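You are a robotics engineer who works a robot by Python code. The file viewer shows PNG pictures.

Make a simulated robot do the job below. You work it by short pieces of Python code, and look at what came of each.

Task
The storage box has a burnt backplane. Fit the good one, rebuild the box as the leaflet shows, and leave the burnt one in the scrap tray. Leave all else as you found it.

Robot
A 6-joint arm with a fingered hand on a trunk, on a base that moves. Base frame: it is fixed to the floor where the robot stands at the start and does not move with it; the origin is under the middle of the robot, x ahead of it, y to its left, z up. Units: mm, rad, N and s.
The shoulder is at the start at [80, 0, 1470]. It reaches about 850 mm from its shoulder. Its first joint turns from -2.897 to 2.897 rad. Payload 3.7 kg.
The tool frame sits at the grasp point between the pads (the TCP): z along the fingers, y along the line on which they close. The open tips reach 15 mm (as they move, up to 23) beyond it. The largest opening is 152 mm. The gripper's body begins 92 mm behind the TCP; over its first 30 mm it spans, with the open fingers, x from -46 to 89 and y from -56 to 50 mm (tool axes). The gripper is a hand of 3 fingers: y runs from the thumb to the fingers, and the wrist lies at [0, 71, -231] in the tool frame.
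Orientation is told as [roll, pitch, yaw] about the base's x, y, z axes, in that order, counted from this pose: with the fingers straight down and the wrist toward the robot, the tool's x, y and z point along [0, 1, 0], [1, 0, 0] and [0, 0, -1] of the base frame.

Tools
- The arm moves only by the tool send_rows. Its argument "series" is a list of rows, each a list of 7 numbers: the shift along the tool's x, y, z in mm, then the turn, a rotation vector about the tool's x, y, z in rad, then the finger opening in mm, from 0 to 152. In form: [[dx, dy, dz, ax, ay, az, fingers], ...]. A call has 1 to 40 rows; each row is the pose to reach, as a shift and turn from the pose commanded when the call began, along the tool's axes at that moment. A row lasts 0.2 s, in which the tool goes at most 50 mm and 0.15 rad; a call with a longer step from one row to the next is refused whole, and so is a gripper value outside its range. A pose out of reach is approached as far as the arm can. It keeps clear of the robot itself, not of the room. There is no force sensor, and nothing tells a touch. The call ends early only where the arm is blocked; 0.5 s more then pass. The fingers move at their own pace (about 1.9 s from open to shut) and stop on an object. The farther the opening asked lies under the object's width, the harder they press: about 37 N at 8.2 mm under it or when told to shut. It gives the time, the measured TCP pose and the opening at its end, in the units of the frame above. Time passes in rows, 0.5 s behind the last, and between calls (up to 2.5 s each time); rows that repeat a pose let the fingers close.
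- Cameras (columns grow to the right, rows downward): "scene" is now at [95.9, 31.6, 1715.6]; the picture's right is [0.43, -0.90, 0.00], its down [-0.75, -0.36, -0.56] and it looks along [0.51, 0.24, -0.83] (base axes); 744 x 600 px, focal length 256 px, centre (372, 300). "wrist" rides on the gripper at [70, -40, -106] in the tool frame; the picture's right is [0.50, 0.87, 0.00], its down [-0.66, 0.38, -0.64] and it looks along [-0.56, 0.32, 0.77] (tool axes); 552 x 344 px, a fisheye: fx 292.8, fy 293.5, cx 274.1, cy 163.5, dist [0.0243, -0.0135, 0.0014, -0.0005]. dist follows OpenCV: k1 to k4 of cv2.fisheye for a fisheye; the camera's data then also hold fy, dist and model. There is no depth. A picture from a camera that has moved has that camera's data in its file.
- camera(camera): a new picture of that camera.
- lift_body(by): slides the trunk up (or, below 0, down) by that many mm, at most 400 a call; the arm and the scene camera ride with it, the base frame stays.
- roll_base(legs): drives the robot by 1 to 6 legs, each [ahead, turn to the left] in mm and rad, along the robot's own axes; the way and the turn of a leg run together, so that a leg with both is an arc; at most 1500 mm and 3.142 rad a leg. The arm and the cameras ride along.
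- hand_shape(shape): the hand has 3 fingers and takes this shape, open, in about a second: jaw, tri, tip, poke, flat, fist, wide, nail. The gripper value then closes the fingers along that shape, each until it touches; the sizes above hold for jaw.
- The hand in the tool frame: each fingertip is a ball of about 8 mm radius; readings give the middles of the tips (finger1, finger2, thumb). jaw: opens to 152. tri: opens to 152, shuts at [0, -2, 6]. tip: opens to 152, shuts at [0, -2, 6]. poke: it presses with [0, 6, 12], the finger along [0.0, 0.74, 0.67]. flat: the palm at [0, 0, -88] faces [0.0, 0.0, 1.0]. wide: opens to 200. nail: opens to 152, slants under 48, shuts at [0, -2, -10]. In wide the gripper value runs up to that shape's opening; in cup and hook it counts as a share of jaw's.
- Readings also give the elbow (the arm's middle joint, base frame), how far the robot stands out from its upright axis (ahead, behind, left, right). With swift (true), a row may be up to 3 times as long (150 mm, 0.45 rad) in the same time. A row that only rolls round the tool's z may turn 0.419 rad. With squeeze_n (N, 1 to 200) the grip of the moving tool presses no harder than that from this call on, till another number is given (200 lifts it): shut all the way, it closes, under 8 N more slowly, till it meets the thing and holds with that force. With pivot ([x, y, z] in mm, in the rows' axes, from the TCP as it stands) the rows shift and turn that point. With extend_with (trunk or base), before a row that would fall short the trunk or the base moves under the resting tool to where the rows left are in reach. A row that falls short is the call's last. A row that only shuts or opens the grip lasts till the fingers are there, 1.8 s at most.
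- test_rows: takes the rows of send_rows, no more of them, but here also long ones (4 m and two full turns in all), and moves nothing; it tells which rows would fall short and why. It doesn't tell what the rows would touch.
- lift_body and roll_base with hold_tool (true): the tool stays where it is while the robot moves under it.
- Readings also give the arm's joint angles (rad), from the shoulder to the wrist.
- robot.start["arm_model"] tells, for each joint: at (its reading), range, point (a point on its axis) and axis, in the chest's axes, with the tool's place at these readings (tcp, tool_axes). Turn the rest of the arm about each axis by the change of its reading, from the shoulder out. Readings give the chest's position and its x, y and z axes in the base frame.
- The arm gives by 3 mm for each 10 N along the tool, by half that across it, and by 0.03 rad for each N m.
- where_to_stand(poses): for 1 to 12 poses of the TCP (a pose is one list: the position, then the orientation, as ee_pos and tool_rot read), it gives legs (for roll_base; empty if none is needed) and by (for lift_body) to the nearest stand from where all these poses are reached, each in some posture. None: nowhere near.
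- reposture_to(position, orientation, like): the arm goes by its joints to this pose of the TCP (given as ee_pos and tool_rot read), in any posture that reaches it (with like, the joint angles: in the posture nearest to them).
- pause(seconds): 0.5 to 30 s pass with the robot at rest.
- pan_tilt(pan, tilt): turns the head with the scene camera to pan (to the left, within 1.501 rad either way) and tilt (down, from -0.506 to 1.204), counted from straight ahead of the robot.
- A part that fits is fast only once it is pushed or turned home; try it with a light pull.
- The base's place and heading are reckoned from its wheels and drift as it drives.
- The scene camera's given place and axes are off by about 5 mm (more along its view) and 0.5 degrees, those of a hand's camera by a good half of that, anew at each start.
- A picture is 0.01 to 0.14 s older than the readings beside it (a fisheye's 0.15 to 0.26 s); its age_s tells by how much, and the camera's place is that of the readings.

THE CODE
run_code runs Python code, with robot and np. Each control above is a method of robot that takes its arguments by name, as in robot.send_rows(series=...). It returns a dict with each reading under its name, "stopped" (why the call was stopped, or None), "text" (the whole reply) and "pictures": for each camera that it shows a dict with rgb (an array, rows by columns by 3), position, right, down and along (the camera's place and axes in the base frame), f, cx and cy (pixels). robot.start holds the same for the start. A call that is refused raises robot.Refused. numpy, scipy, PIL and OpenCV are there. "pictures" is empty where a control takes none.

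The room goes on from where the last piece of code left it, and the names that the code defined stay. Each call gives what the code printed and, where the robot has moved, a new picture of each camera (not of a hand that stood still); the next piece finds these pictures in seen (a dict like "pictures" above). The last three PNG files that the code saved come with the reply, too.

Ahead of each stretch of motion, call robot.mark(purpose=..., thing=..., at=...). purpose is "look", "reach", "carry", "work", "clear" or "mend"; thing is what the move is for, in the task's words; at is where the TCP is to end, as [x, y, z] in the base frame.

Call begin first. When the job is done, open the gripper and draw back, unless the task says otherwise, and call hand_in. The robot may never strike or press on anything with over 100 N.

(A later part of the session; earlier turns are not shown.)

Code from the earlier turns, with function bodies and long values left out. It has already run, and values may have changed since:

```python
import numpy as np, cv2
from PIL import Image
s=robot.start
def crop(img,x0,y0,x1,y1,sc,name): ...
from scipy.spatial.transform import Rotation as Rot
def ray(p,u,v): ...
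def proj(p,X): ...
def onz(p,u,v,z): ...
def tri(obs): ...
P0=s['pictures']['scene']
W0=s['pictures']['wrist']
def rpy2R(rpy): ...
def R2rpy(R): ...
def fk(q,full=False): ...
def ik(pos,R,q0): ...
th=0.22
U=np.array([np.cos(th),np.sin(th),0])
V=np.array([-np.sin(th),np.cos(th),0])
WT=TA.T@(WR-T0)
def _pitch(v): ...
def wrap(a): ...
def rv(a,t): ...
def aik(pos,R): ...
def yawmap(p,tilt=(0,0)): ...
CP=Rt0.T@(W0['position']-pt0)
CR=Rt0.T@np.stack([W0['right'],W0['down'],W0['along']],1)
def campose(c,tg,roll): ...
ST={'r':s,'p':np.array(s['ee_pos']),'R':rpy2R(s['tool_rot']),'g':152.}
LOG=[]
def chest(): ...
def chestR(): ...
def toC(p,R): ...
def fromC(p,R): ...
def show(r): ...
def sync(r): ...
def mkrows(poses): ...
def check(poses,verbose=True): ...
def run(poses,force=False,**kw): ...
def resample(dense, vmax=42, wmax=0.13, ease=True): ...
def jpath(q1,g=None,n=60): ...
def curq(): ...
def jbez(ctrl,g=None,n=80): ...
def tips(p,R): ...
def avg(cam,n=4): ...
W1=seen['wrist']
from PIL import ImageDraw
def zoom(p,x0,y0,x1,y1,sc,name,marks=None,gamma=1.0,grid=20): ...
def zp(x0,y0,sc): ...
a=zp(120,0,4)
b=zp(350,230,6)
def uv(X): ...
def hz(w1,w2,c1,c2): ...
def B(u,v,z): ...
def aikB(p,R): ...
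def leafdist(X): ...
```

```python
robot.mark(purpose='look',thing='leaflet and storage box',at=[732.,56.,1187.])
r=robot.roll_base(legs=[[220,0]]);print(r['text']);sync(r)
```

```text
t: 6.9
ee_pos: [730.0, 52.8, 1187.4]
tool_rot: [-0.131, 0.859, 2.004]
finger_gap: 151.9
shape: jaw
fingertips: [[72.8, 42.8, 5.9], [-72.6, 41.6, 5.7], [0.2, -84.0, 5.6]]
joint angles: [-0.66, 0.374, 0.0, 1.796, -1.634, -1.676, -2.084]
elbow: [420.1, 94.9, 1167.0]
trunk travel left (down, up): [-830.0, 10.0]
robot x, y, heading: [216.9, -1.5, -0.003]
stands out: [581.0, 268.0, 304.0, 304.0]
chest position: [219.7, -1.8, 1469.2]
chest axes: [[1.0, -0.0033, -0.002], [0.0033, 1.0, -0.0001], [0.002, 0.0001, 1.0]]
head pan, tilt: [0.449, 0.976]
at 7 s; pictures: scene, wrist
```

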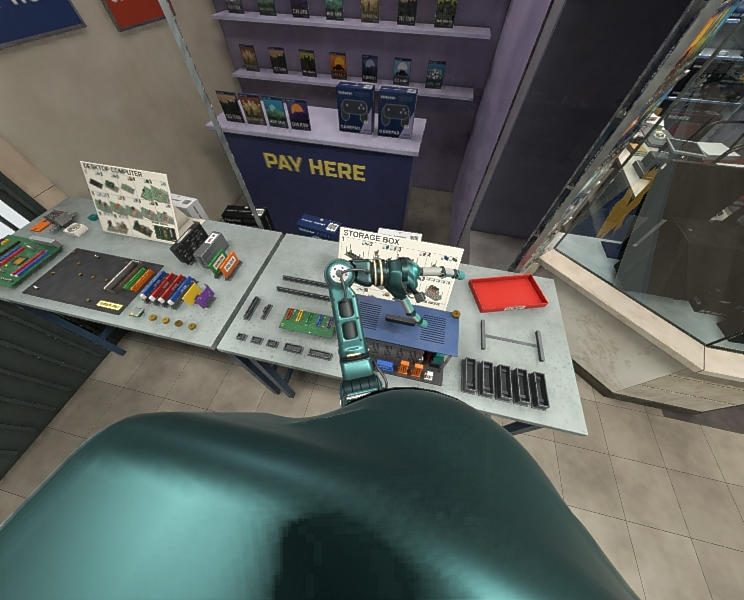

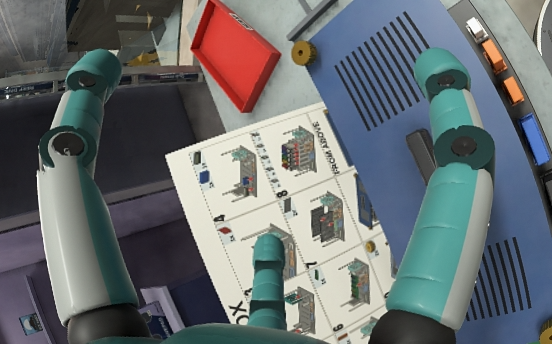

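```python
W2=avg('wrist');S2=avg('scene')
zoom(S2,220,260,570,430,4,'a.png',gamma=0.8)
zoom(W2,150,0,410,344,4,'b.png')
print({k:v for k,v in S2.items() if k!='rgb'})
```

```text
{'position': array([ 316.1,   30.5, 1715.4]), 'right': array([ 0.43 , -0.903, -0.001]), 'down': array([-0.749, -0.356, -0.559]), 'along': array([ 0.504,  0.241, -0.829]), 'f': 255.9, 'cx': 372.0, 'cy': 300.0, 'age_s': 0.107}
at 7 s; pictures: a.png, b.png
```

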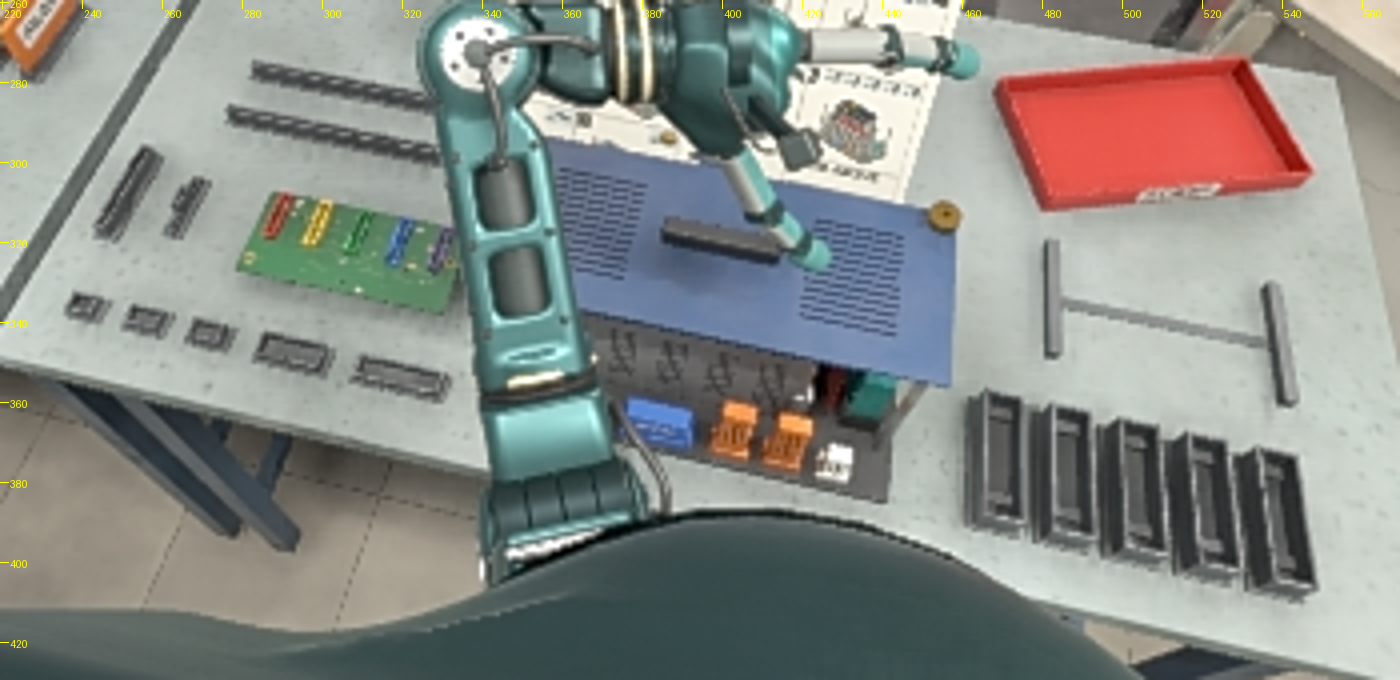

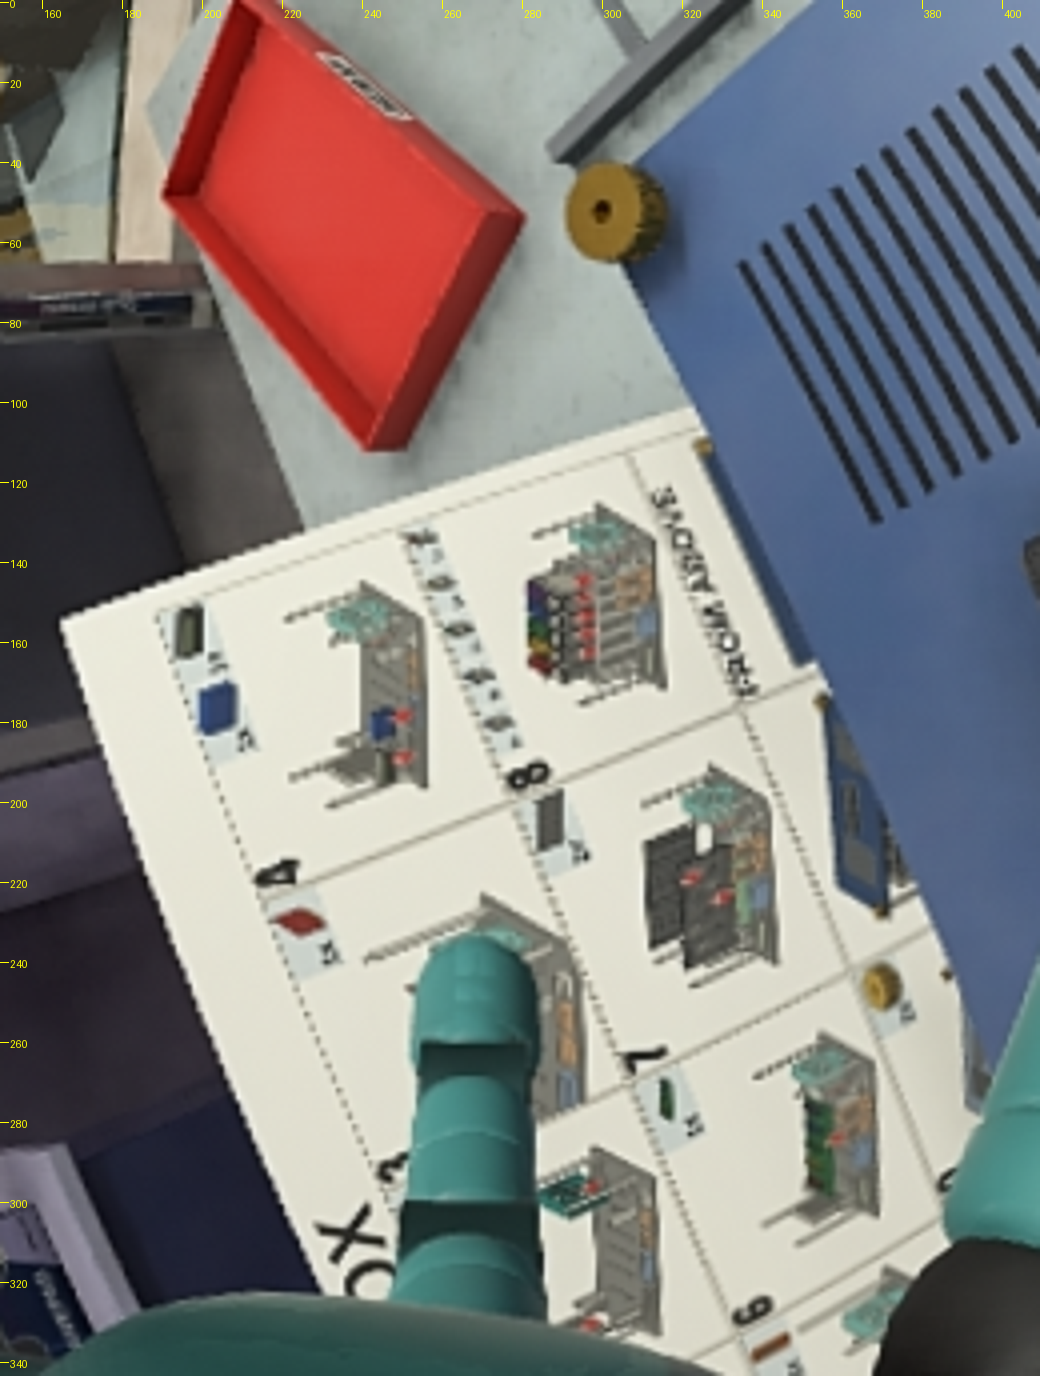

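```python
c=zp(220,260,4);d=zp(150,0,4)
def T(n,*obs):
    X,e=tri(obs);print(n,X.round(1),uv(X),e);return X
T('nutBR s',(P0,*b(738,211)),(S2,*c(944,214)))
T('nutBR w',(W1,*a(291,466)),(W2,*d(603,210)))
T('lidFR s',(P0,*b(753,411)),(S2,*c(951,385)))
T('baseFR s',(P0,*b(657,606)),(S2,*c(888,500)))
T('trayBL s',(P0,*b(783,100)),(S2,*c(997,78)))
T('trayBL w',(W1,*a(292,543)),(W2,*d(364,450)))
T('trayBR s',(P0,*b(1118,75)),(S2,*c(1246,58)))
T('trayBR w',(W1,*a(155,322)),(W2,*d(163,196)))
T('trayFR s',(P0,*b(1214,211)),(S2,*c(1312,173)))
T('H1 s',(P0,*b(863,296)),(S2,*c(1052,240)))
T('H2 s',(P0,*b(1159,351)),(S2,*c(1270,283)))
T('H3 s',(P0,*b(870,434)),(S2,*c(1053,350)))
T('H4 s',(P0,*b(1184,492)),(S2,*c(1290,399)))
T('leafTR w',(W1,*a(20,708)),(W2,*d(60,623)))
T('tableFR',(P0,587,371),(S2,587,434));T('tableFL',(P0,257.5,303),(S2,215.5,347.5))
```

```text
nutBR s [ 788.   -24.  1048.5] [ 763.8 -195.4 1048.5] [0.3, 0.3]
nutBR w [ 792.2  -38.7 1058.2] [ 764.7 -210.6 1058.2] [0.1, 0.1]
lidFR s [ 663.2  -66.4 1034.3] [ 632.7 -209.5 1034.3] [0.4, 0.5]
baseFR s [627.3 -69.5 872.2] [ 597.  -204.7  872.2] [0.3, 0.3]
trayBL s [1100.4  -43.8  871.9] [1064.4 -282.9  871.9] [0.4, 0.5]
trayBL w [1105.   -68.3  886.5] [1063.5 -307.8  886.5] [0.1, 0.2]
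trayBR s [1229.1 -271.9  882.3] [1140.2 -533.6  882.3] [0.8, 0.8]
trayBR w [1234.1 -288.9  891.3] [1141.3 -551.3  891.3] [0.1, 0.1]
trayFR s [1085.9 -339.2  902.3] [ 985.7 -568.   902.3] [0.4, 0.4]
H1 s [ 923.4 -136.   878.7] [ 871.5 -334.2  878.7] [0.5, 0.6]
H2 s [ 968.1 -328.3  873. ] [ 873.1 -531.7  873. ] [0.4, 0.4]
H3 s [ 824.3 -165.9  859.2] [ 768.2 -341.8  859.2] [0.3, 0.3]
H4 s [ 864.1 -359.2  863. ] [ 764.9 -539.1  863. ] [0.6, 0.7]
leafTR w [ 986.8   11.  1127.9] [ 965.4 -204.7 1127.9] [0.0, 0.1]
tableFR [ 684.5 -515.   842.4] [ 555.6 -652.   842.4] [0.6, 0.6]
tableFL [410.9 702.  849.3] [554.2 595.5 849.3] [0.8, 0.9]
at 7 s; pictures: none, as the robot has not moved
```

```python
def leafdist(X):
    q=uv(X); p0=np.array([832,865.]);p1=np.array([965,1128.]);d=(p1-p0)/np.linalg.norm(p1-p0);n=np.array([-d[1],d[0]])
    return (np.array([q[0],q[2]])-p0)@n
def fakecam(p,R):
    Rc=R@CR; w=dict(W0); w.update(position=p+R@CP,right=Rc[:,0],down=Rc[:,1],along=Rc[:,2]); return w
def leafpt(v,h): return B(832+133*h,v,865+263*h)
for cpos,tg in ((B(775,0,1205),B(880,30,985)),(B(775,-30,1205),B(880,50,985)),(B(785,40,1205),B(880,60,985))):
  for roll in (120,135,150,165):
    p,R=campose(cpos,tg,np.radians(roll)); so=aikB(p,R)
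    print(roll,uv(p),'minz',round(min(t[2] for t in tips(p,R))),'leaf',round(min(leafdist(t) for t in tips(p,R))),[(q.round(2),round(m,2)) for q,m in so if m>0],proj(fakecam(p,R),[leafpt(v,h) for h in (0.15,0.45) for v in (-140,-35,70,175)]).round().tolist())
```

```text
120 [ 830.1   10.2 1084.2] minz 1045 leaf 50 [(array([-0.72,  0.71,  0.  ,  1.01, -1.27, -1.55, -1.9 ]), np.float64(0.46))] [[284.0, -7.0], [311.0, 82.0], [336.0, 177.0], [355.0, 262.0], [213.0, -14.0], [242.0, 93.0], [275.0, 209.0], [303.0, 305.0]]
135 [ 828.7   11.  1083.7] minz 1050 leaf 41 [(array([-0.68,  0.89,  0.  ,  0.72, -1.16, -1.69, -1.71]), np.float64(0.31))] [[239.0, -4.0], [288.0, 75.0], [337.0, 161.0], [377.0, 238.0], [170.0, 8.0], [225.0, 103.0], [287.0, 207.0], [339.0, 292.0]]
150 [ 827.5   12.2 1083.3] minz 1054 leaf 34 [] [[197.0, 11.0], [265.0, 74.0], [335.0, 145.0], [393.0, 208.0], [133.0, 41.0], [211.0, 118.0], [298.0, 202.0], [370.0, 271.0]]
165 [ 826.7   13.6 1083. ] minz 1056 leaf 27 [] [[160.0, 36.0], [242.0, 80.0], [328.0, 130.0], [400.0, 176.0], [106.0, 81.0], [202.0, 136.0], [307.0, 195.0], [394.0, 243.0]]
120 [ 830.1    5.3 1089. ] minz 1054 leaf 66 [(array([-0.67,  0.43,  0.  ,  1.52, -1.11, -1.23, -2.19]), np.float64(0.78))] [[343.0, -27.0], [338.0, 70.0], [328.0, 167.0], [318.0, 246.0], [274.0, -53.0], [268.0, 64.0], [262.0, 181.0], [259.0, 271.0]]
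135 [ 828.5    5.6 1088.4] minz 1060 leaf 66 [(array([-0.66,  0.57,  0.  ,  1.36, -1.09, -1.45, -2.09]), np.float64(0.56))] [[291.0, -39.0], [311.0, 57.0], [327.0, 152.0], [338.0, 232.0], [218.0, -46.0], [242.0, 69.0], [267.0, 184.0], [287.0, 272.0]]
150 [ 827.1    6.2 1087.9] minz 1064 leaf 57 [(array([-0.63,  0.72,  0.  ,  1.16, -1.03, -1.64, -1.96]), np.float64(0.37))] [[239.0, -36.0], [282.0, 51.0], [323.0, 139.0], [353.0, 213.0], [166.0, -24.0], [219.0, 80.0], [273.0, 185.0], [315.0, 265.0]]
165 [ 825.7    7.3 1087.7] minz 1067 leaf 48 [(array([-0.58,  0.87,  0.  ,  0.92, -0.93, -1.77, -1.8 ]), np.float64(0.23))] [[188.0, -20.0], [253.0, 52.0], [315.0, 127.0], [363.0, 191.0], [121.0, 10.0], [199.0, 98.0], [278.0, 184.0], [339.0, 251.0]]
120 [ 835.3   45.2 1081.8] minz 1040 leaf 41 [(array([-0.76,  0.96,  0.  ,  0.5 , -1.26, -1.59, -1.66]), np.float64(0.41))] [[263.0, -25.0], [295.0, 56.0], [328.0, 150.0], [355.0, 239.0], [195.0, -33.0], [226.0, 62.0], [266.0, 178.0], [304.0, 284.0]]
135 [ 833.9   46.1 1081.3] minz 1045 leaf 32 [] [[215.0, -16.0], [266.0, 54.0], [322.0, 136.0], [372.0, 216.0], [147.0, -6.0], [202.0, 78.0], [270.0, 180.0], [334.0, 272.0]]
150 [ 832.8   47.3 1081. ] minz 1048 leaf 25 [] [[171.0, 6.0], [238.0, 60.0], [313.0, 125.0], [382.0, 189.0], [107.0, 33.0], [182.0, 99.0], [275.0, 180.0], [360.0, 253.0]]
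165 [ 832.    48.8 1080.8] minz 1051 leaf 19 [] [[133.0, 38.0], [213.0, 73.0], [302.0, 116.0], [385.0, 160.0], [79.0, 81.0], [169.0, 126.0], [279.0, 179.0], [380.0, 227.0]]
at 7 s; pictures: none, as the robot has not moved
```

```python
p,R=campose(B(772,-25,1222),B(880,45,990),np.radians(148));q1=aikB(p,R)[0][0]
poses=resample(jpath(q1));print([round(min(t[2] for t in tips(p,R))) for p,R,g in poses],[round(min(leafdist(t) for t in tips(p,R))) for p,R,g in poses])
assert min(min(t[2] for t in tips(p,R)) for p,R,g in poses)>1075
robot.mark(purpose='look',thing='leaflet',at=[float(x) for x in poses[-1][0]])
r=run(poses)
W3=avg('wrist',6)
def rectify(p,o,ex,ey,w,h,sc,name=None,gamma=1.0):
    xs,ys=np.meshgrid((np.arange(int(w*sc))+.5)/sc,(np.arange(int(h*sc))+.5)/sc)
    X=o+xs.reshape(-1,1)*ex+ys.reshape(-1,1)*ey
    m=proj(p,X).astype(np.float32).reshape(*xs.shape,2)
    im=cv2.remap(p['rgb'],m[...,0],m[...,1],cv2.INTER_CUBIC)
    if gamma!=1: im=(255*(im/255.)**gamma).astype(np.uint8)
    if name: Image.fromarray(im).save(name)
    return im
ld=leafpt(0,0)-leafpt(0,1);ld/=np.linalg.norm(ld)
rectify(W3,leafpt(250,1.0),-V,ld,470,310,3,'a.png');
```

```text
[1141, 1131, 1118, 1102, 1088, 1080, 1076] [160, 139, 113, 91, 74, 66, 63]
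rows 7 margin 0.314 max dq 0.13 bad [] q end [-0.64  0.76  0.    1.13 -1.07 -1.69 -1.97]
{'stopped': None, 't': 8.8, 'ee_pos': [801.0, 186.0, 1104.0], 'tool_rot': [0.095, 0.358, 2.325], 'finger_gap': 151.9, 'joint angles': [-0.637, 0.759, 0.0, 1.126, -1.073, -1.689, -1.967], 'robot x, y, heading': [216.9, -1.5, -0.003], 'chest position': [216.5, -1.6, 1469.9]}
meas-cmd [-1.6  1.5  1.1] [-0.004 -0.001  0.   ]
at 9 s; pictures: scene, wrist, a.png
```

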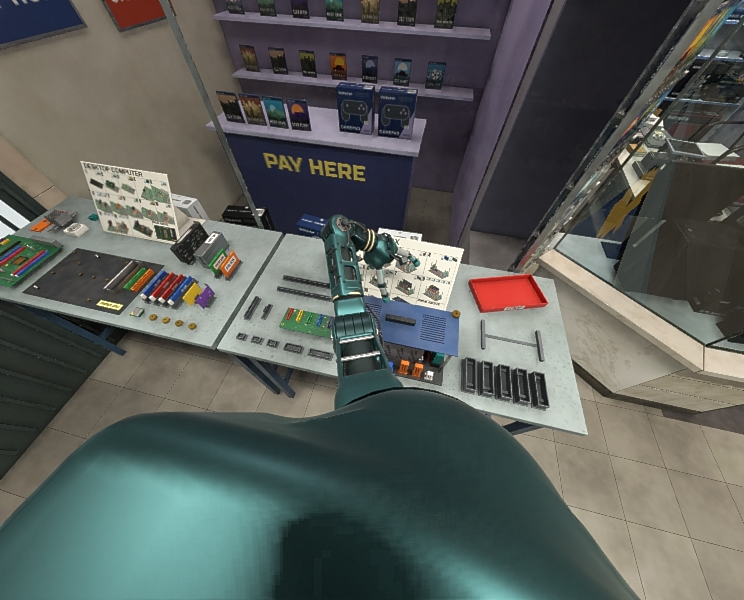

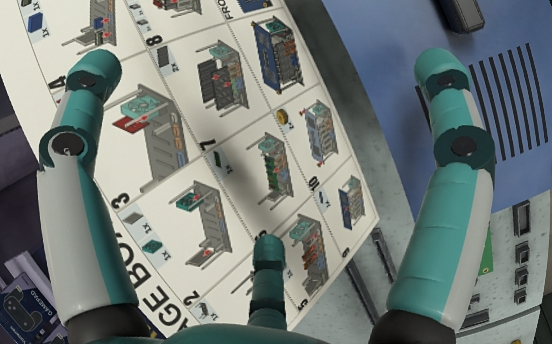

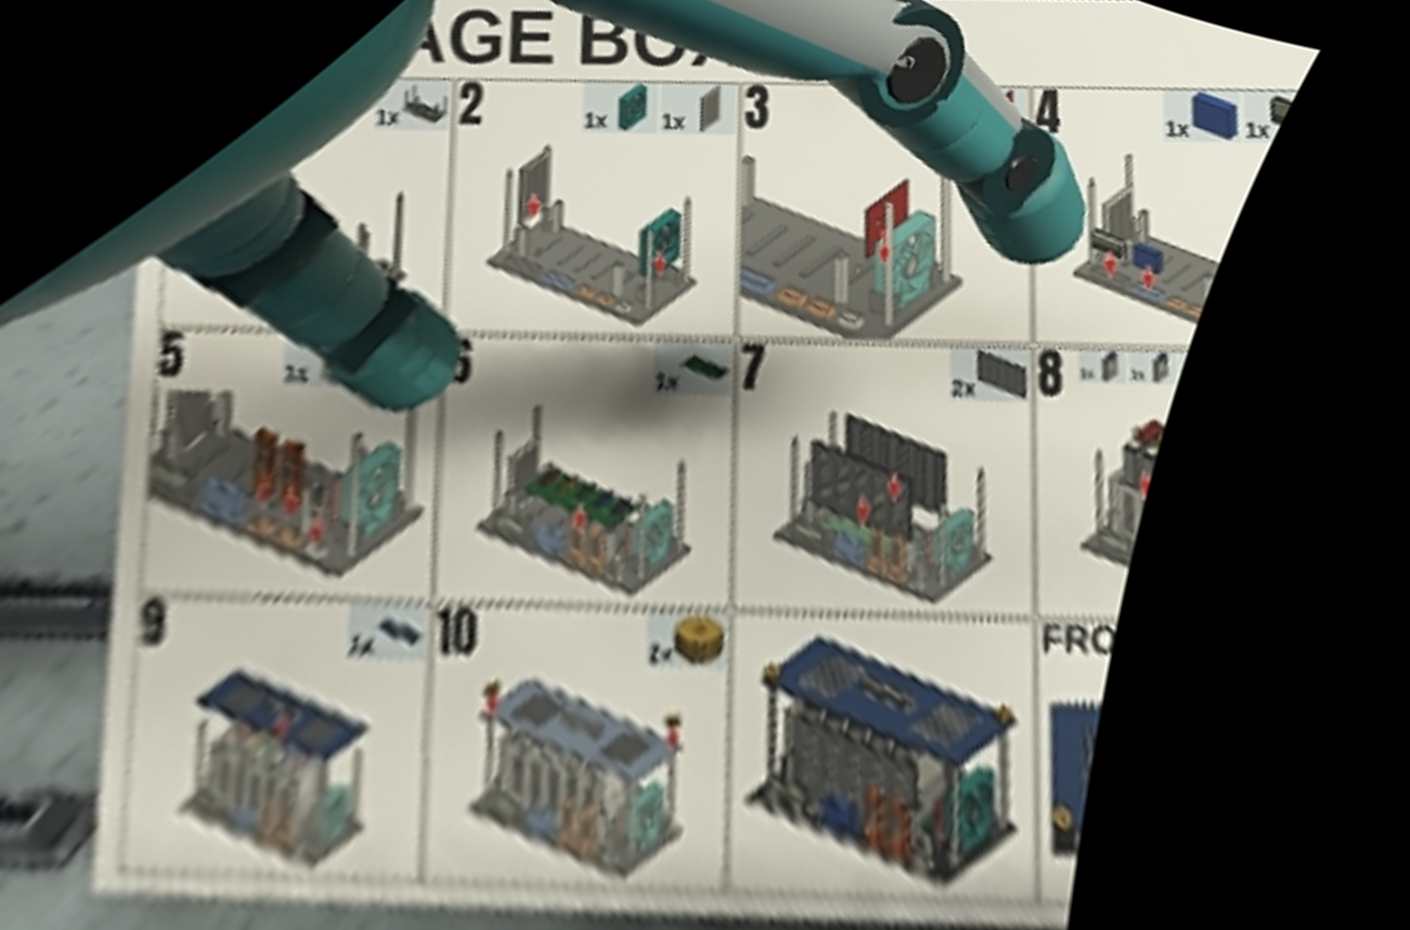

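```python
A=rectify(W3,leafpt(250,1.0)-V*140+ld*200,-V,ld,110,100,7)
Bq=rectify(W3,leafpt(250,1.0)-V*140+ld*110,-V,ld,210,100,7)
Cq=rectify(W2,leafpt(250,1.0)-V*330+ld*105,-V,ld,120,100,7)
Image.fromarray(np.hstack([A,Cq])).save('a.png');Image.fromarray(Bq).save('b.png')
```

```text
at 9 s; pictures: a.png, b.png
```

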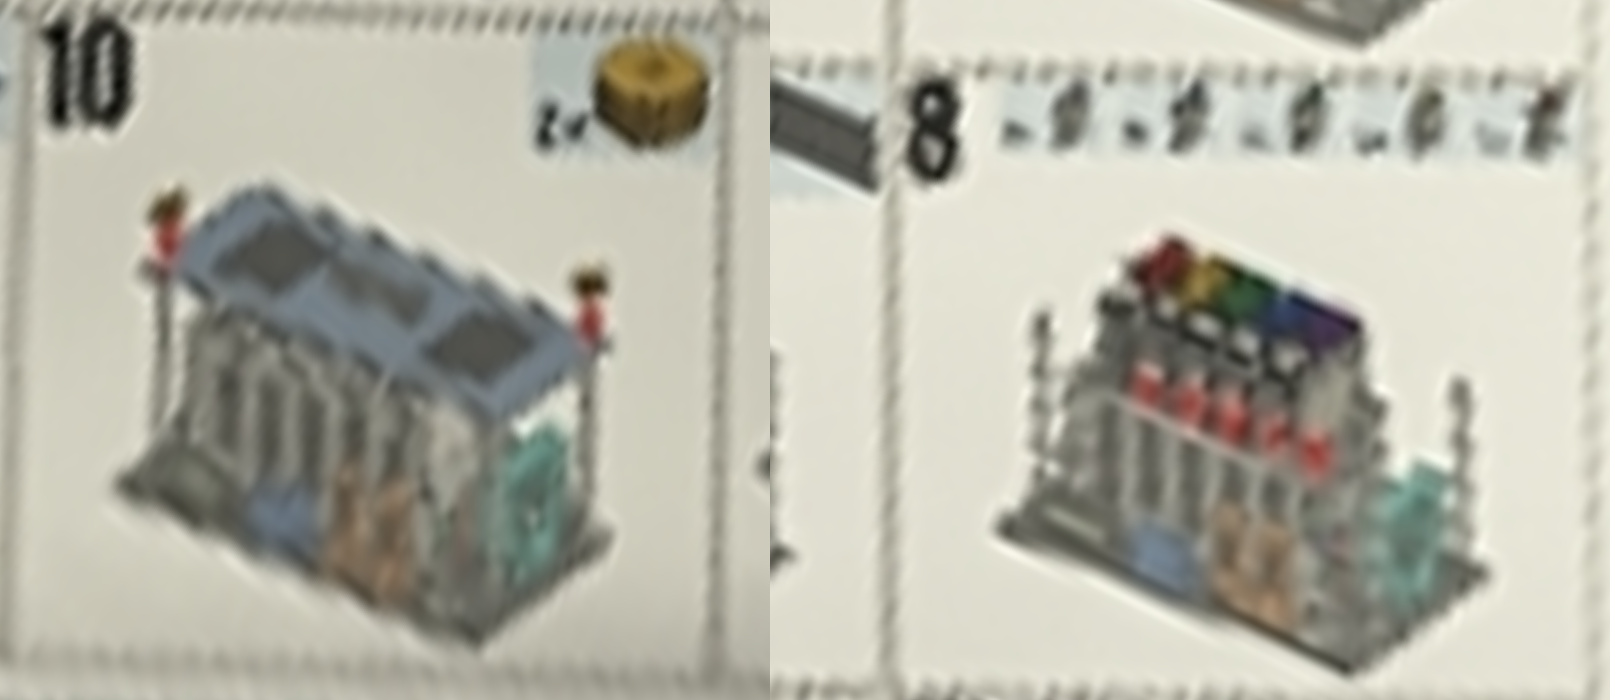

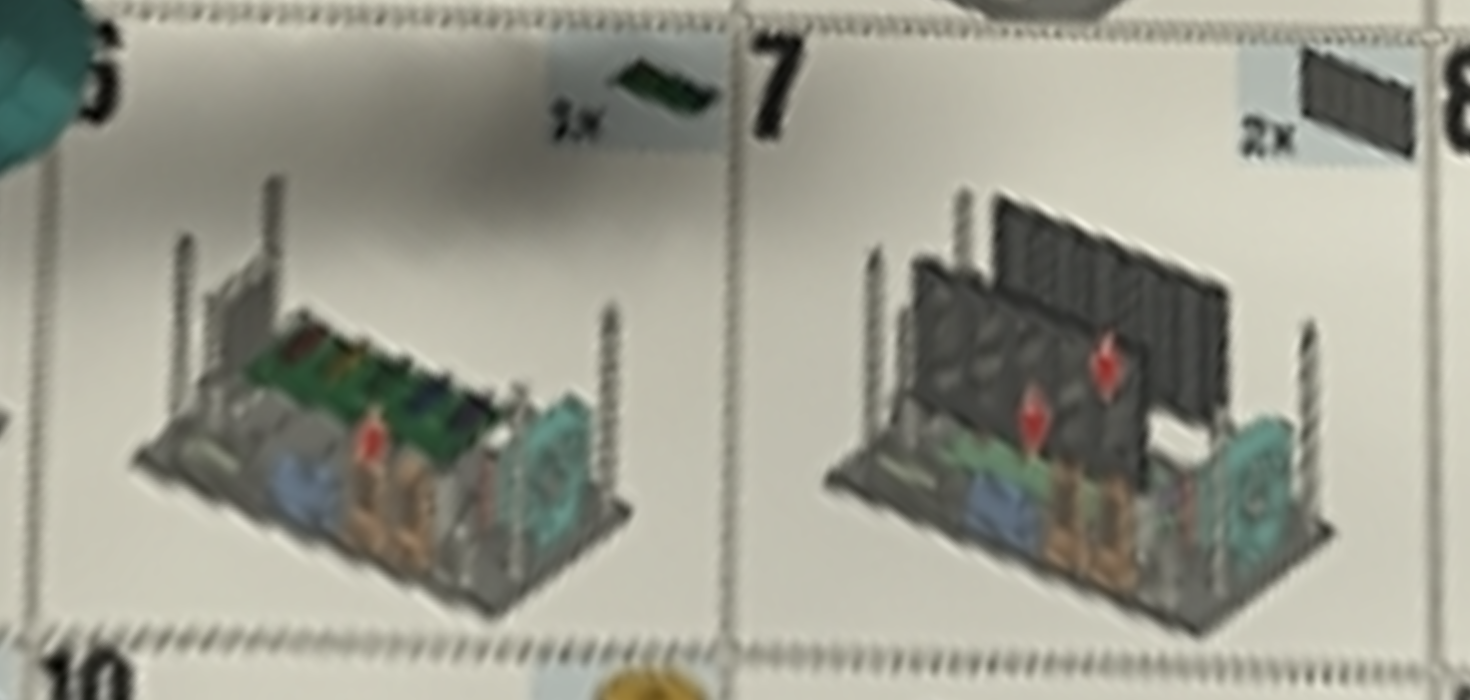

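```python
def toolcam(CPx=None,CRx=None):
    CPx=CP if CPx is None else CPx; CRx=CR if CRx is None else CRx
    w=dict(W0);w.update(position=CPx,right=CRx[:,0],down=CRx[:,1],along=CRx[:,2]);return w
for W,rr in ((W0,s),(W1,LOG[0]),(W3,LOG[1])):
    Rr=rpy2R(rr['tool_rot']);print(Rr.T@(W['position']-rr['ee_pos']),Rot.from_matrix(CR.T@Rr.T@np.stack([W['right'],W['down'],W['along']],1)).as_rotvec())
def sph(p,X,rad,n=24):
    dd=X-p['position'];L=np.linalg.norm(dd);dd=dd/L;e1=np.cross(dd,[0.3,0.2,1]);e1/=np.linalg.norm(e1);e2=np.cross(dd,e1)
    al=np.arcsin(rad/L);t=np.linspace(0,2*np.pi,n,endpoint=False)
    return proj(p,p['position']+100*(np.cos(al)*dd+np.sin(al)*(np.outer(np.cos(t),e1)+np.outer(np.sin(t),e2))))
tc=toolcam();m=np.vstack([sph(tc,np.array(t),8) for t in s['fingertips']]);print(proj(tc,s['fingertips']))
ims=[]
for (x0,y0) in ((50,35),(395,35),(225,215)):
    zoom(W0,x0,y0,x0+90,y0+110,5,'t.png',marks=m,gamma=.6);ims.append(np.array(Image.open('t.png')))
Image.fromarray(np.hstack(ims)).save('t.png')
```

```text
[  69.647  -40.93  -105.83 ] [-0. -0. -0.]
[  69.977  -40.471 -106.052] [ 0.002 -0.001 -0.001]
[  70.834  -40.68  -105.379] [ 0.001 -0.001  0.   ]
[[442.497  67.696]
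 [274.482 244.168]
 [108.896  66.121]]
at 9 s; pictures: t.png
```

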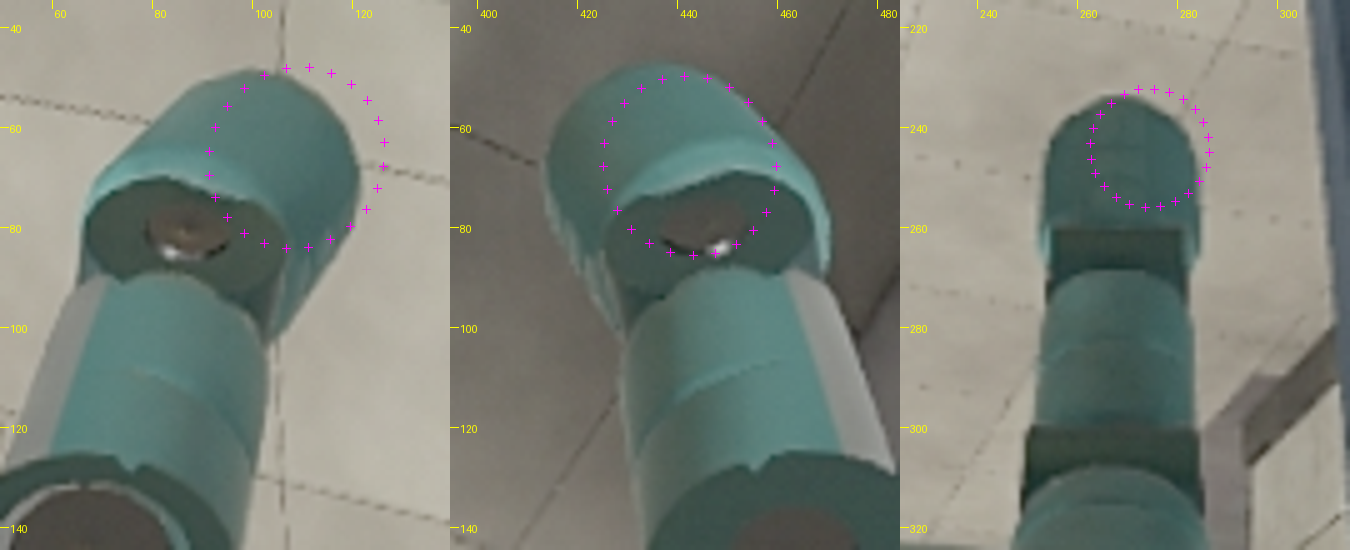

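```python
CP=np.array([70.15,-40.7,-105.75])
def topmap(p,u0,u1,v0,v1,z,sc,name,gamma=1.0,step=50,marks=None):
    im=rectify(p,B(u1,v1,z),-V,-U,v1-v0,u1-u0,sc,None,gamma);im=Image.fromarray(im);dr=ImageDraw.Draw(im)
    for v in range(int(np.ceil(v0/step))*step,int(v1)+1,step):
        x=(v1-v)*sc;dr.line([x,0,x,8],fill=(255,255,0));dr.text((x+2,8),str(v),fill=(255,255,0))
        for u in range(int(np.ceil(u0/step))*step,int(u1)+1,step):
            y=(u1-u)*sc;dr.point([(x,y),(x+1,y),(x,y+1),(x-1,y),(x,y-1)],fill=(255,255,0))
    for u in range(int(np.ceil(u0/step))*step,int(u1)+1,step):
        y=(u1-u)*sc;dr.line([0,y,8,y],fill=(255,255,0));dr.text((10,y-4),str(u),fill=(255,255,0))
    if marks is not None:
        for u,v in marks:
            x=(v1-v)*sc;y=(u1-u)*sc;dr.line([x-5,y,x+5,y],fill=(255,0,255));dr.line([x,y-5,x,y+5],fill=(255,0,255))
    if name: im.save(name)
    return np.array(im)
S3=avg('scene')
topmap(S3,530,1200,-680,620,860,1.15,'a.png');topmap(P0,530,1200,-680,620,860,1.15,'b.png');
```

```text
at 9 s; pictures: a.png, b.png
```

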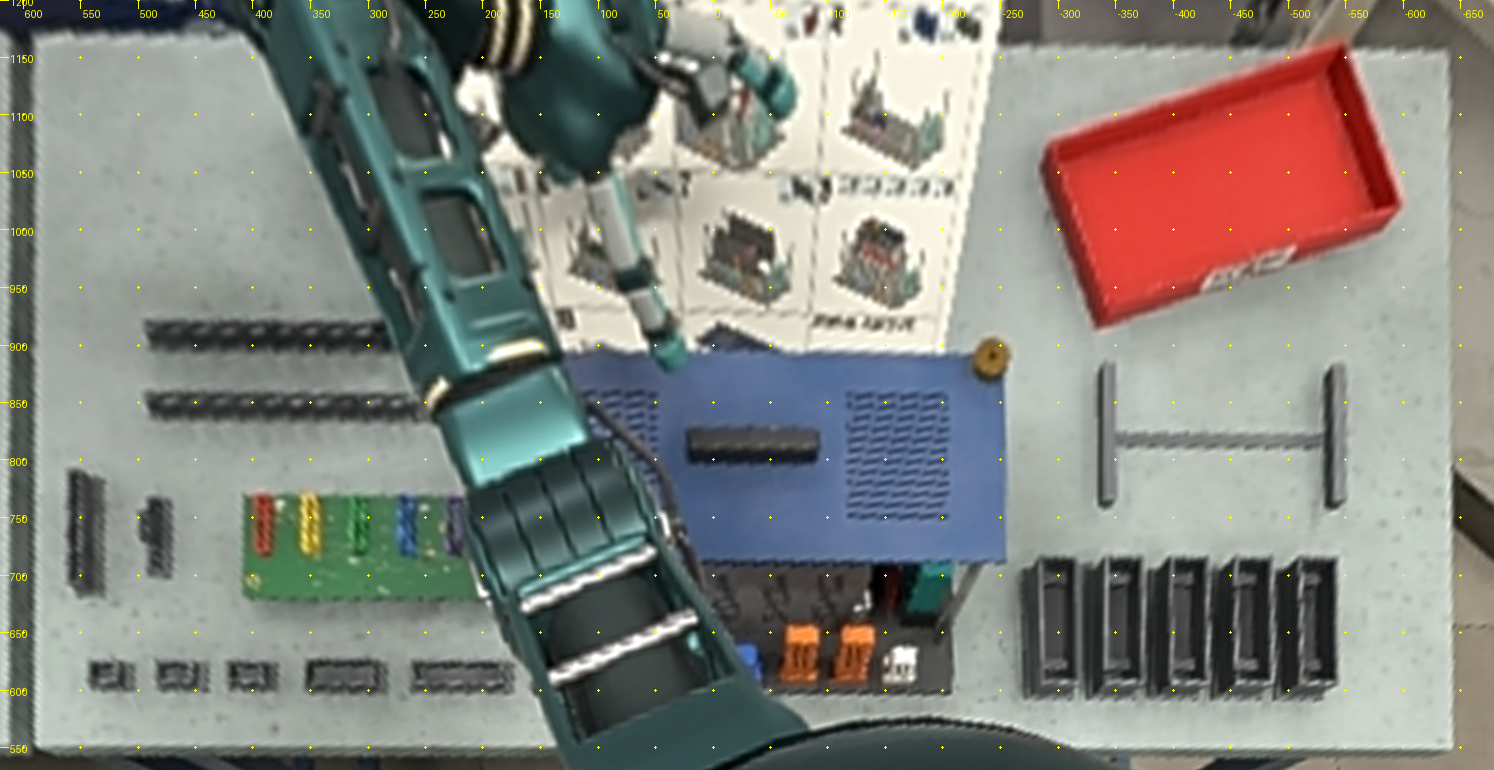

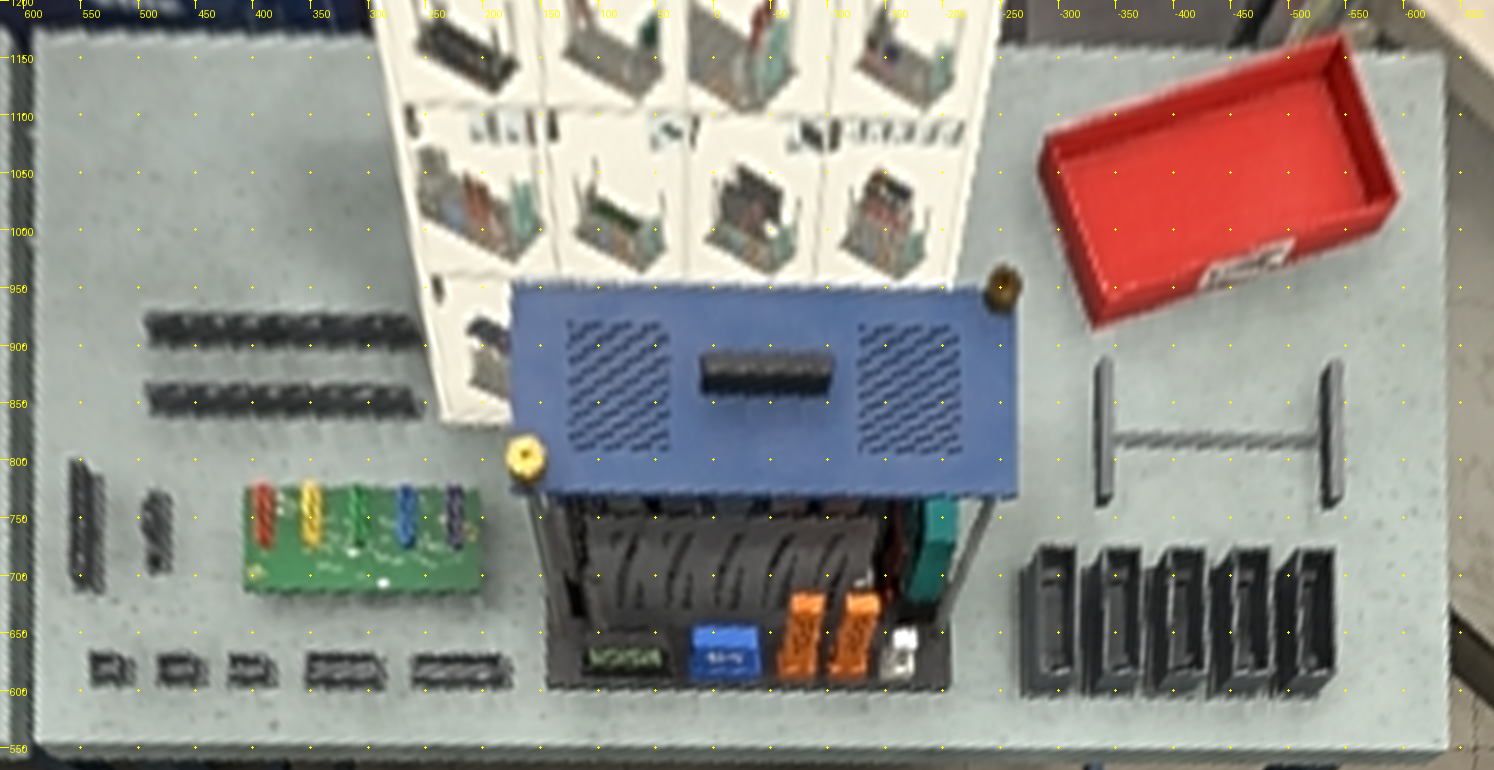

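```python
def RY(deg,tu=0,tv=0):
    # tool straight down, yaw in the table frame; tu/tv tilt the fingers toward +U / +V (deg)
    return Rot.from_rotvec(-V*np.radians(tu)+U*np.radians(tv)).as_matrix()@rpy2R([0,0,th+np.radians(deg)])
def yrange(P,tu=0,tv=0,lim=0.03):
    ok=[y for y in range(0,360,2) if any(m>lim for q,m in aikB(P,RY(y,tu,tv))[:1])]
    out=[];
    for y in ok:
        if out and y-out[-1][1]==2: out[-1][1]=y
        else: out.append([y,y])
    return out
for z in (1045,1075,1100,1120): print(z,'BR',yrange(B(764,-210,z)),'FL',yrange(B(645,110,z)),'handle',yrange(B(700,-48,z)))
def smooth(way,rad=40,n=12):
    # way: list of (p,R,g), from the commanded pose on; corners rounded
    way=[(ST['p'],ST['R'],ST['g'])]+list(way)
    def mix(a,b,f): return (a[0]+f*(b[0]-a[0]),a[1]@Rot.from_rotvec(f*Rot.from_matrix(a[1].T@b[1]).as_rotvec()).as_matrix(),a[2]+f*(b[2]-a[2]))
    out=[way[0]]
    rads=rad if hasattr(rad,'__len__') else [rad]*(len(way)-2)
    def seg(b):
        a=out[-1]
        for t in np.linspace(0,1,n)[1:]: out.append(mix(a,b,t))
    for i in range(1,len(way)-1):
        a,b,c_=way[i-1],way[i],way[i+1];rr=rads[i-1]
        fa=min(.5 if i>1 else .9,rr/max(np.linalg.norm(a[0]-b[0]),1e-6));fc=min(.5 if i<len(way)-2 else .9,rr/max(np.linalg.norm(c_[0]-b[0]),1e-6))
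        A_=mix(b,a,fa);C_=mix(b,c_,fc);seg(A_)
        for t in np.linspace(0,1,n)[1:]: out.append(mix(mix(A_,b,t),mix(b,C_,t),t))
    seg(way[-1]);return out
def plan(way,rad=40,v=42,w=0.13,ease=True): return resample(smooth(way,rad),v,w,ease)
poses=plan([(B(790,-100,1125),RY(108),110),(B(764,-210,1100),RY(100),70)]);check(poses)
print([round(min(t[2] for t in tips(p,R))) for p,R,g in poses])
```

```text
1045 BR [[64, 152], [174, 262]] FL [[130, 196], [218, 282]] handle [[104, 172], [194, 262]]
1075 BR [[74, 152], [174, 252]] FL [[140, 194], [218, 274]] handle [[112, 170], [194, 252]]
1100 BR [[80, 152], [174, 246]] FL [[148, 194], [220, 266]] handle [[120, 170], [196, 244]]
1120 BR [[86, 150], [176, 240]] FL [[156, 192], [220, 256]] handle [[128, 168], [196, 238]]
rows 8 margin 0.127 max dq 0.11 bad [] q end [-0.06  0.64  0.    1.52 -0.68 -1.82 -2.19]
[1081, 1090, 1103, 1112, 1112, 1103, 1097, 1094]
at 9 s; pictures: none, as the robot has not moved
```

```python
poses=plan([(B(790,-100,1125),RY(105),110),(B(764,-210,1100),RY(88),64)])
robot.mark(purpose='reach',thing='rear right lid nut',at=[float(x) for x in B(764,-210,1048)])
r=run(poses);print(r['fingertips']);W4=avg('wrist');W4['tips']=r['fingertips']
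zoom(W4,130,0,430,240,4,'a.png',gamma=0.8,marks=proj(toolcam(),r['fingertips']))
```

```text
rows 8 margin 0.087 max dq 0.1 bad [] q end [-0.07  0.68  0.    1.44 -0.74 -1.91 -2.02]
{'stopped': None, 't': 10.8, 'ee_pos': [789.2, -40.1, 1104.5], 'tool_rot': [-0.004, -0.005, 1.757], 'finger_gap': 72.9, 'joint angles': [-0.065, 0.667, 0.0, 1.471, -0.74, -1.92, -2.033], 'robot x, y, heading': [216.9, -1.5, -0.003], 'chest position': [216.4, -2.1, 1469.9]}
meas-cmd [-2.2 -1.9  4.5] [ 0.006 -0.003  0.001]
[[37.0, 21.0, 5.6], [-36.6, 21.2, 6.2], [0.6, -46.4, 5.8]]
at 11 s; pictures: scene, wrist, a.png
```

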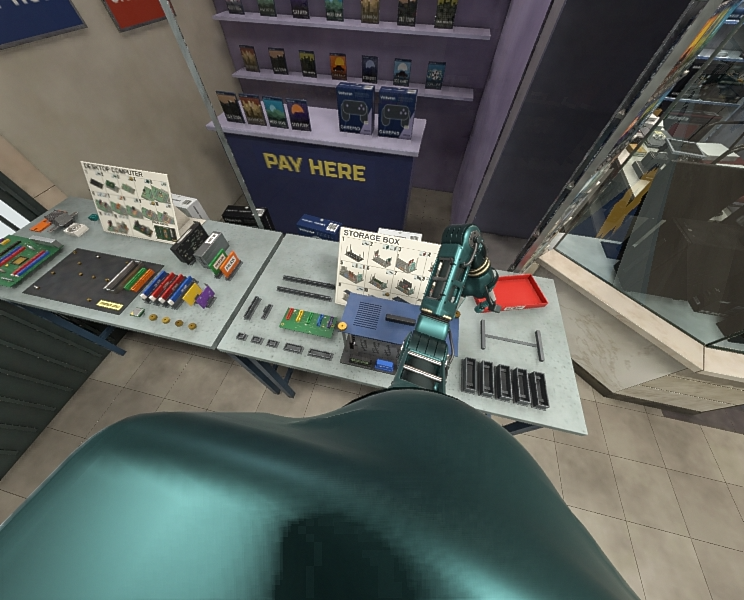

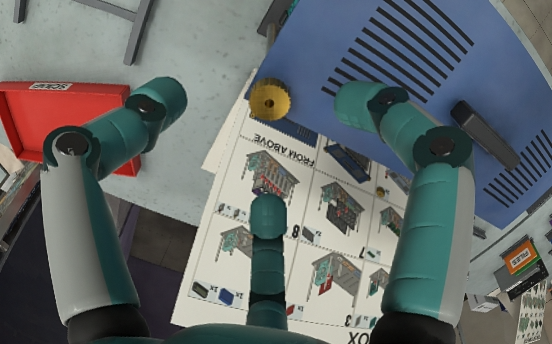

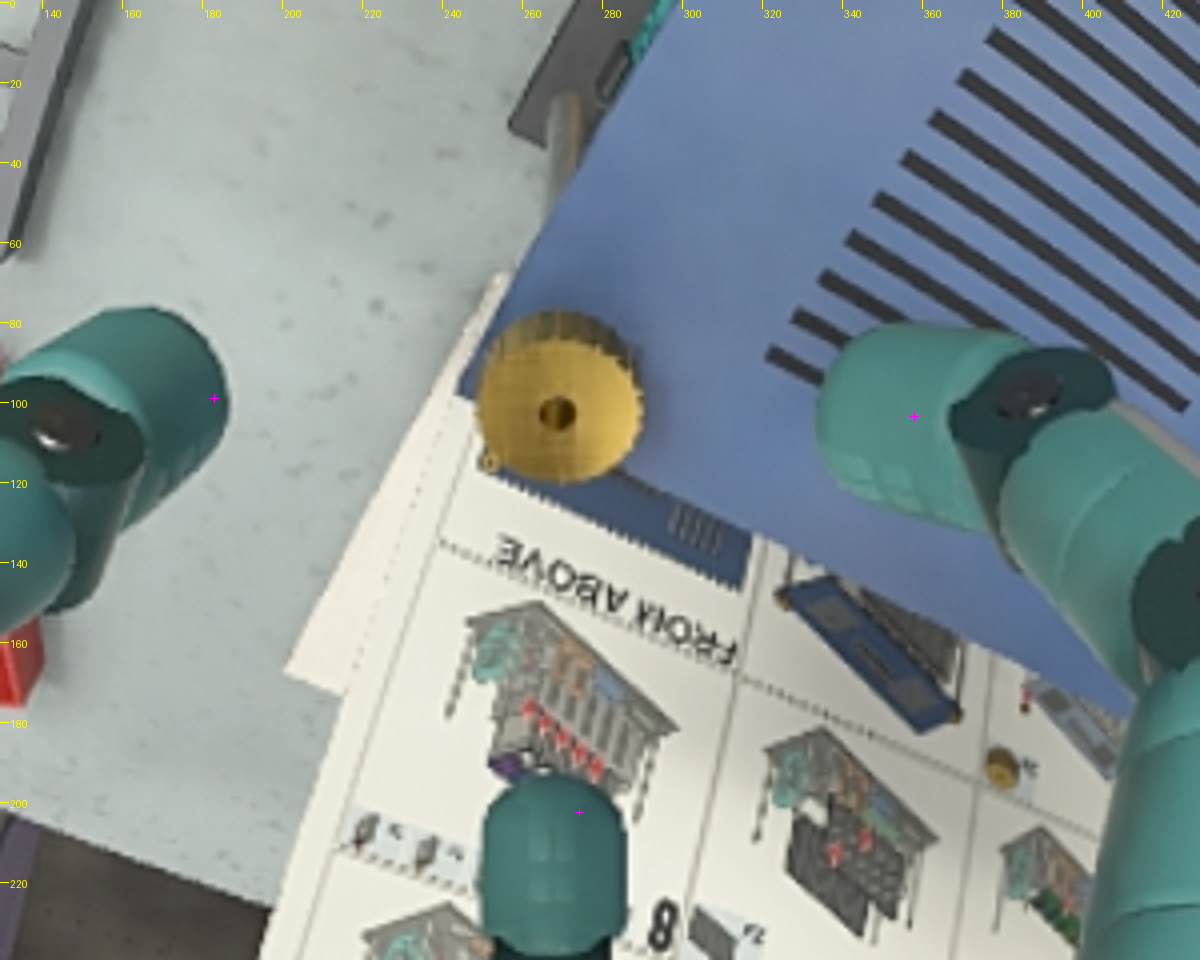

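```python
rc=robot.camera(camera='wrist');print(rc['text']);print(rc.keys())
for W in (seen['wrist'],W4,rc['pictures']['wrist']):
    Rc=np.stack([W['right'],W['down'],W['along']],1)@CR.T; print(W['position'],W['position']-Rc@CP,R2rpy(Rc),W['age_s'])
print(ST['p'],R2rpy(ST['R']))
```

```text
taken
dict_keys(['stopped', 'text', 'taken', 'pictures'])
[ 725.2  -91.9 1209. ] [ 787.065  -38.478 1103.744] [-0.005 -0.004  1.756] 0.198
[ 725.2  -91.9 1209. ] [ 787.065  -38.478 1103.744] [-0.005 -0.004  1.756] 0.198
[ 725.2  -91.9 1209. ] [ 787.065  -38.478 1103.744] [-0.005 -0.004  1.756] 0.198
[ 791.414  -38.211 1100.   ] [0.    0.    1.756]
at 11 s; pictures: none, as the robot has not moved
```

```python
r=robot.pause(seconds=0.5);print(r['text'])
rc=robot.camera(camera='wrist');W=rc['pictures']['wrist']
Rc=np.stack([W['right'],W['down'],W['along']],1)@CR.T; print(W['position'],W['position']-Rc@CP,R2rpy(Rc),W['age_s'])
ST['r']=r
print(fromC(*fk(np.array(r['joint angles'])))[0])
```

```text
t: 11.4
ee_pos: [787.7, -38.7, 1103.4]
tool_rot: [-0.007, -0.003, 1.757]
finger_gap: 63.8
shape: jaw
fingertips: [[34.3, 19.5, 5.8], [-34.4, 19.8, 6.0], [-0.2, -39.7, 6.2]]
joint angles: [-0.068, 0.667, 0.0, 1.471, -0.744, -1.92, -2.035]
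elbow: [535.3, 15.8, 1225.3]
trunk travel left (down, up): [-830.0, 10.0]
robot x, y, heading: [216.9, -1.5, -0.003]
stands out: [636.0, 268.0, 304.0, 304.0]
chest position: [216.4, -2.0, 1469.9]
chest axes: [[1.0, -0.0033, -0.0001], [0.0033, 1.0, 0.0001], [0.0001, -0.0001, 1.0]]
head pan, tilt: [0.449, 0.976]
[ 725.3  -91.7 1209. ] [ 787.101  -38.326 1103.681] [-0.004 -0.003  1.757] 0.208
[ 788.17   -39.977 1103.837]
at 11 s; pictures: scene, wrist
```

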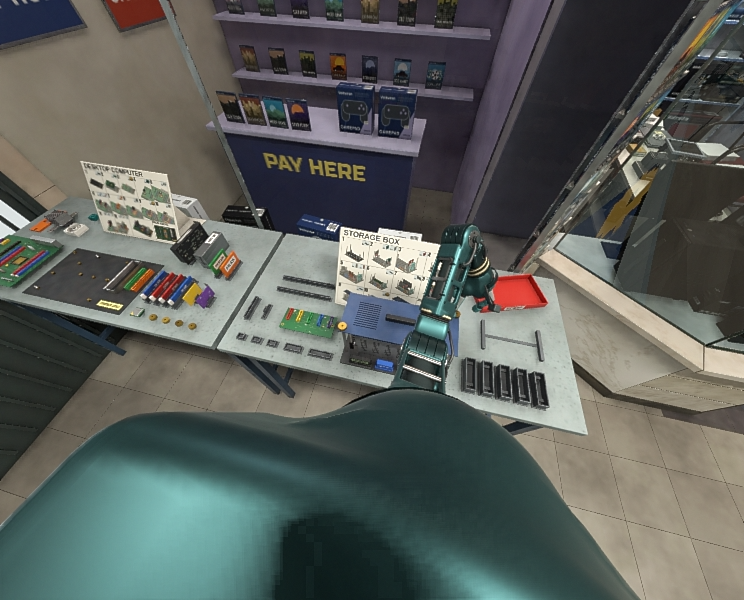

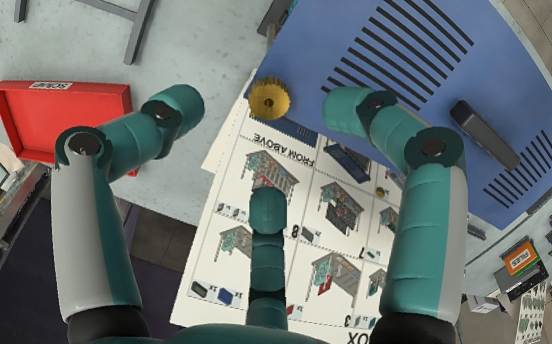

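```python
def campose_of(W):
    Rc=np.stack([W['right'],W['down'],W['along']],1)@CR.T; u_,_,vt=np.linalg.svd(Rc);Rc=u_@vt
    return W['position']-Rc@CP,Rc
W4=avg('wrist');W4['tips']=r['fingertips']
pc,Rc=campose_of(W4)
ST['p']=(pc+np.array(r['ee_pos']))/2; ST['R']=Rot.from_matrix(np.stack([Rc,rpy2R(r['tool_rot'])])).mean().as_matrix()
zoom(W4,160,0,500,240,4,'a.png',gamma=0.8,marks=proj(toolcam(),r['fingertips']))
zoom(W2,270,0,552,344,4,'b.png',gamma=0.8)
zoom(W3,380,0,552,240,4,'c.png',gamma=0.8)
```

```text
at 11 s; pictures: a.png, b.png, c.png
```

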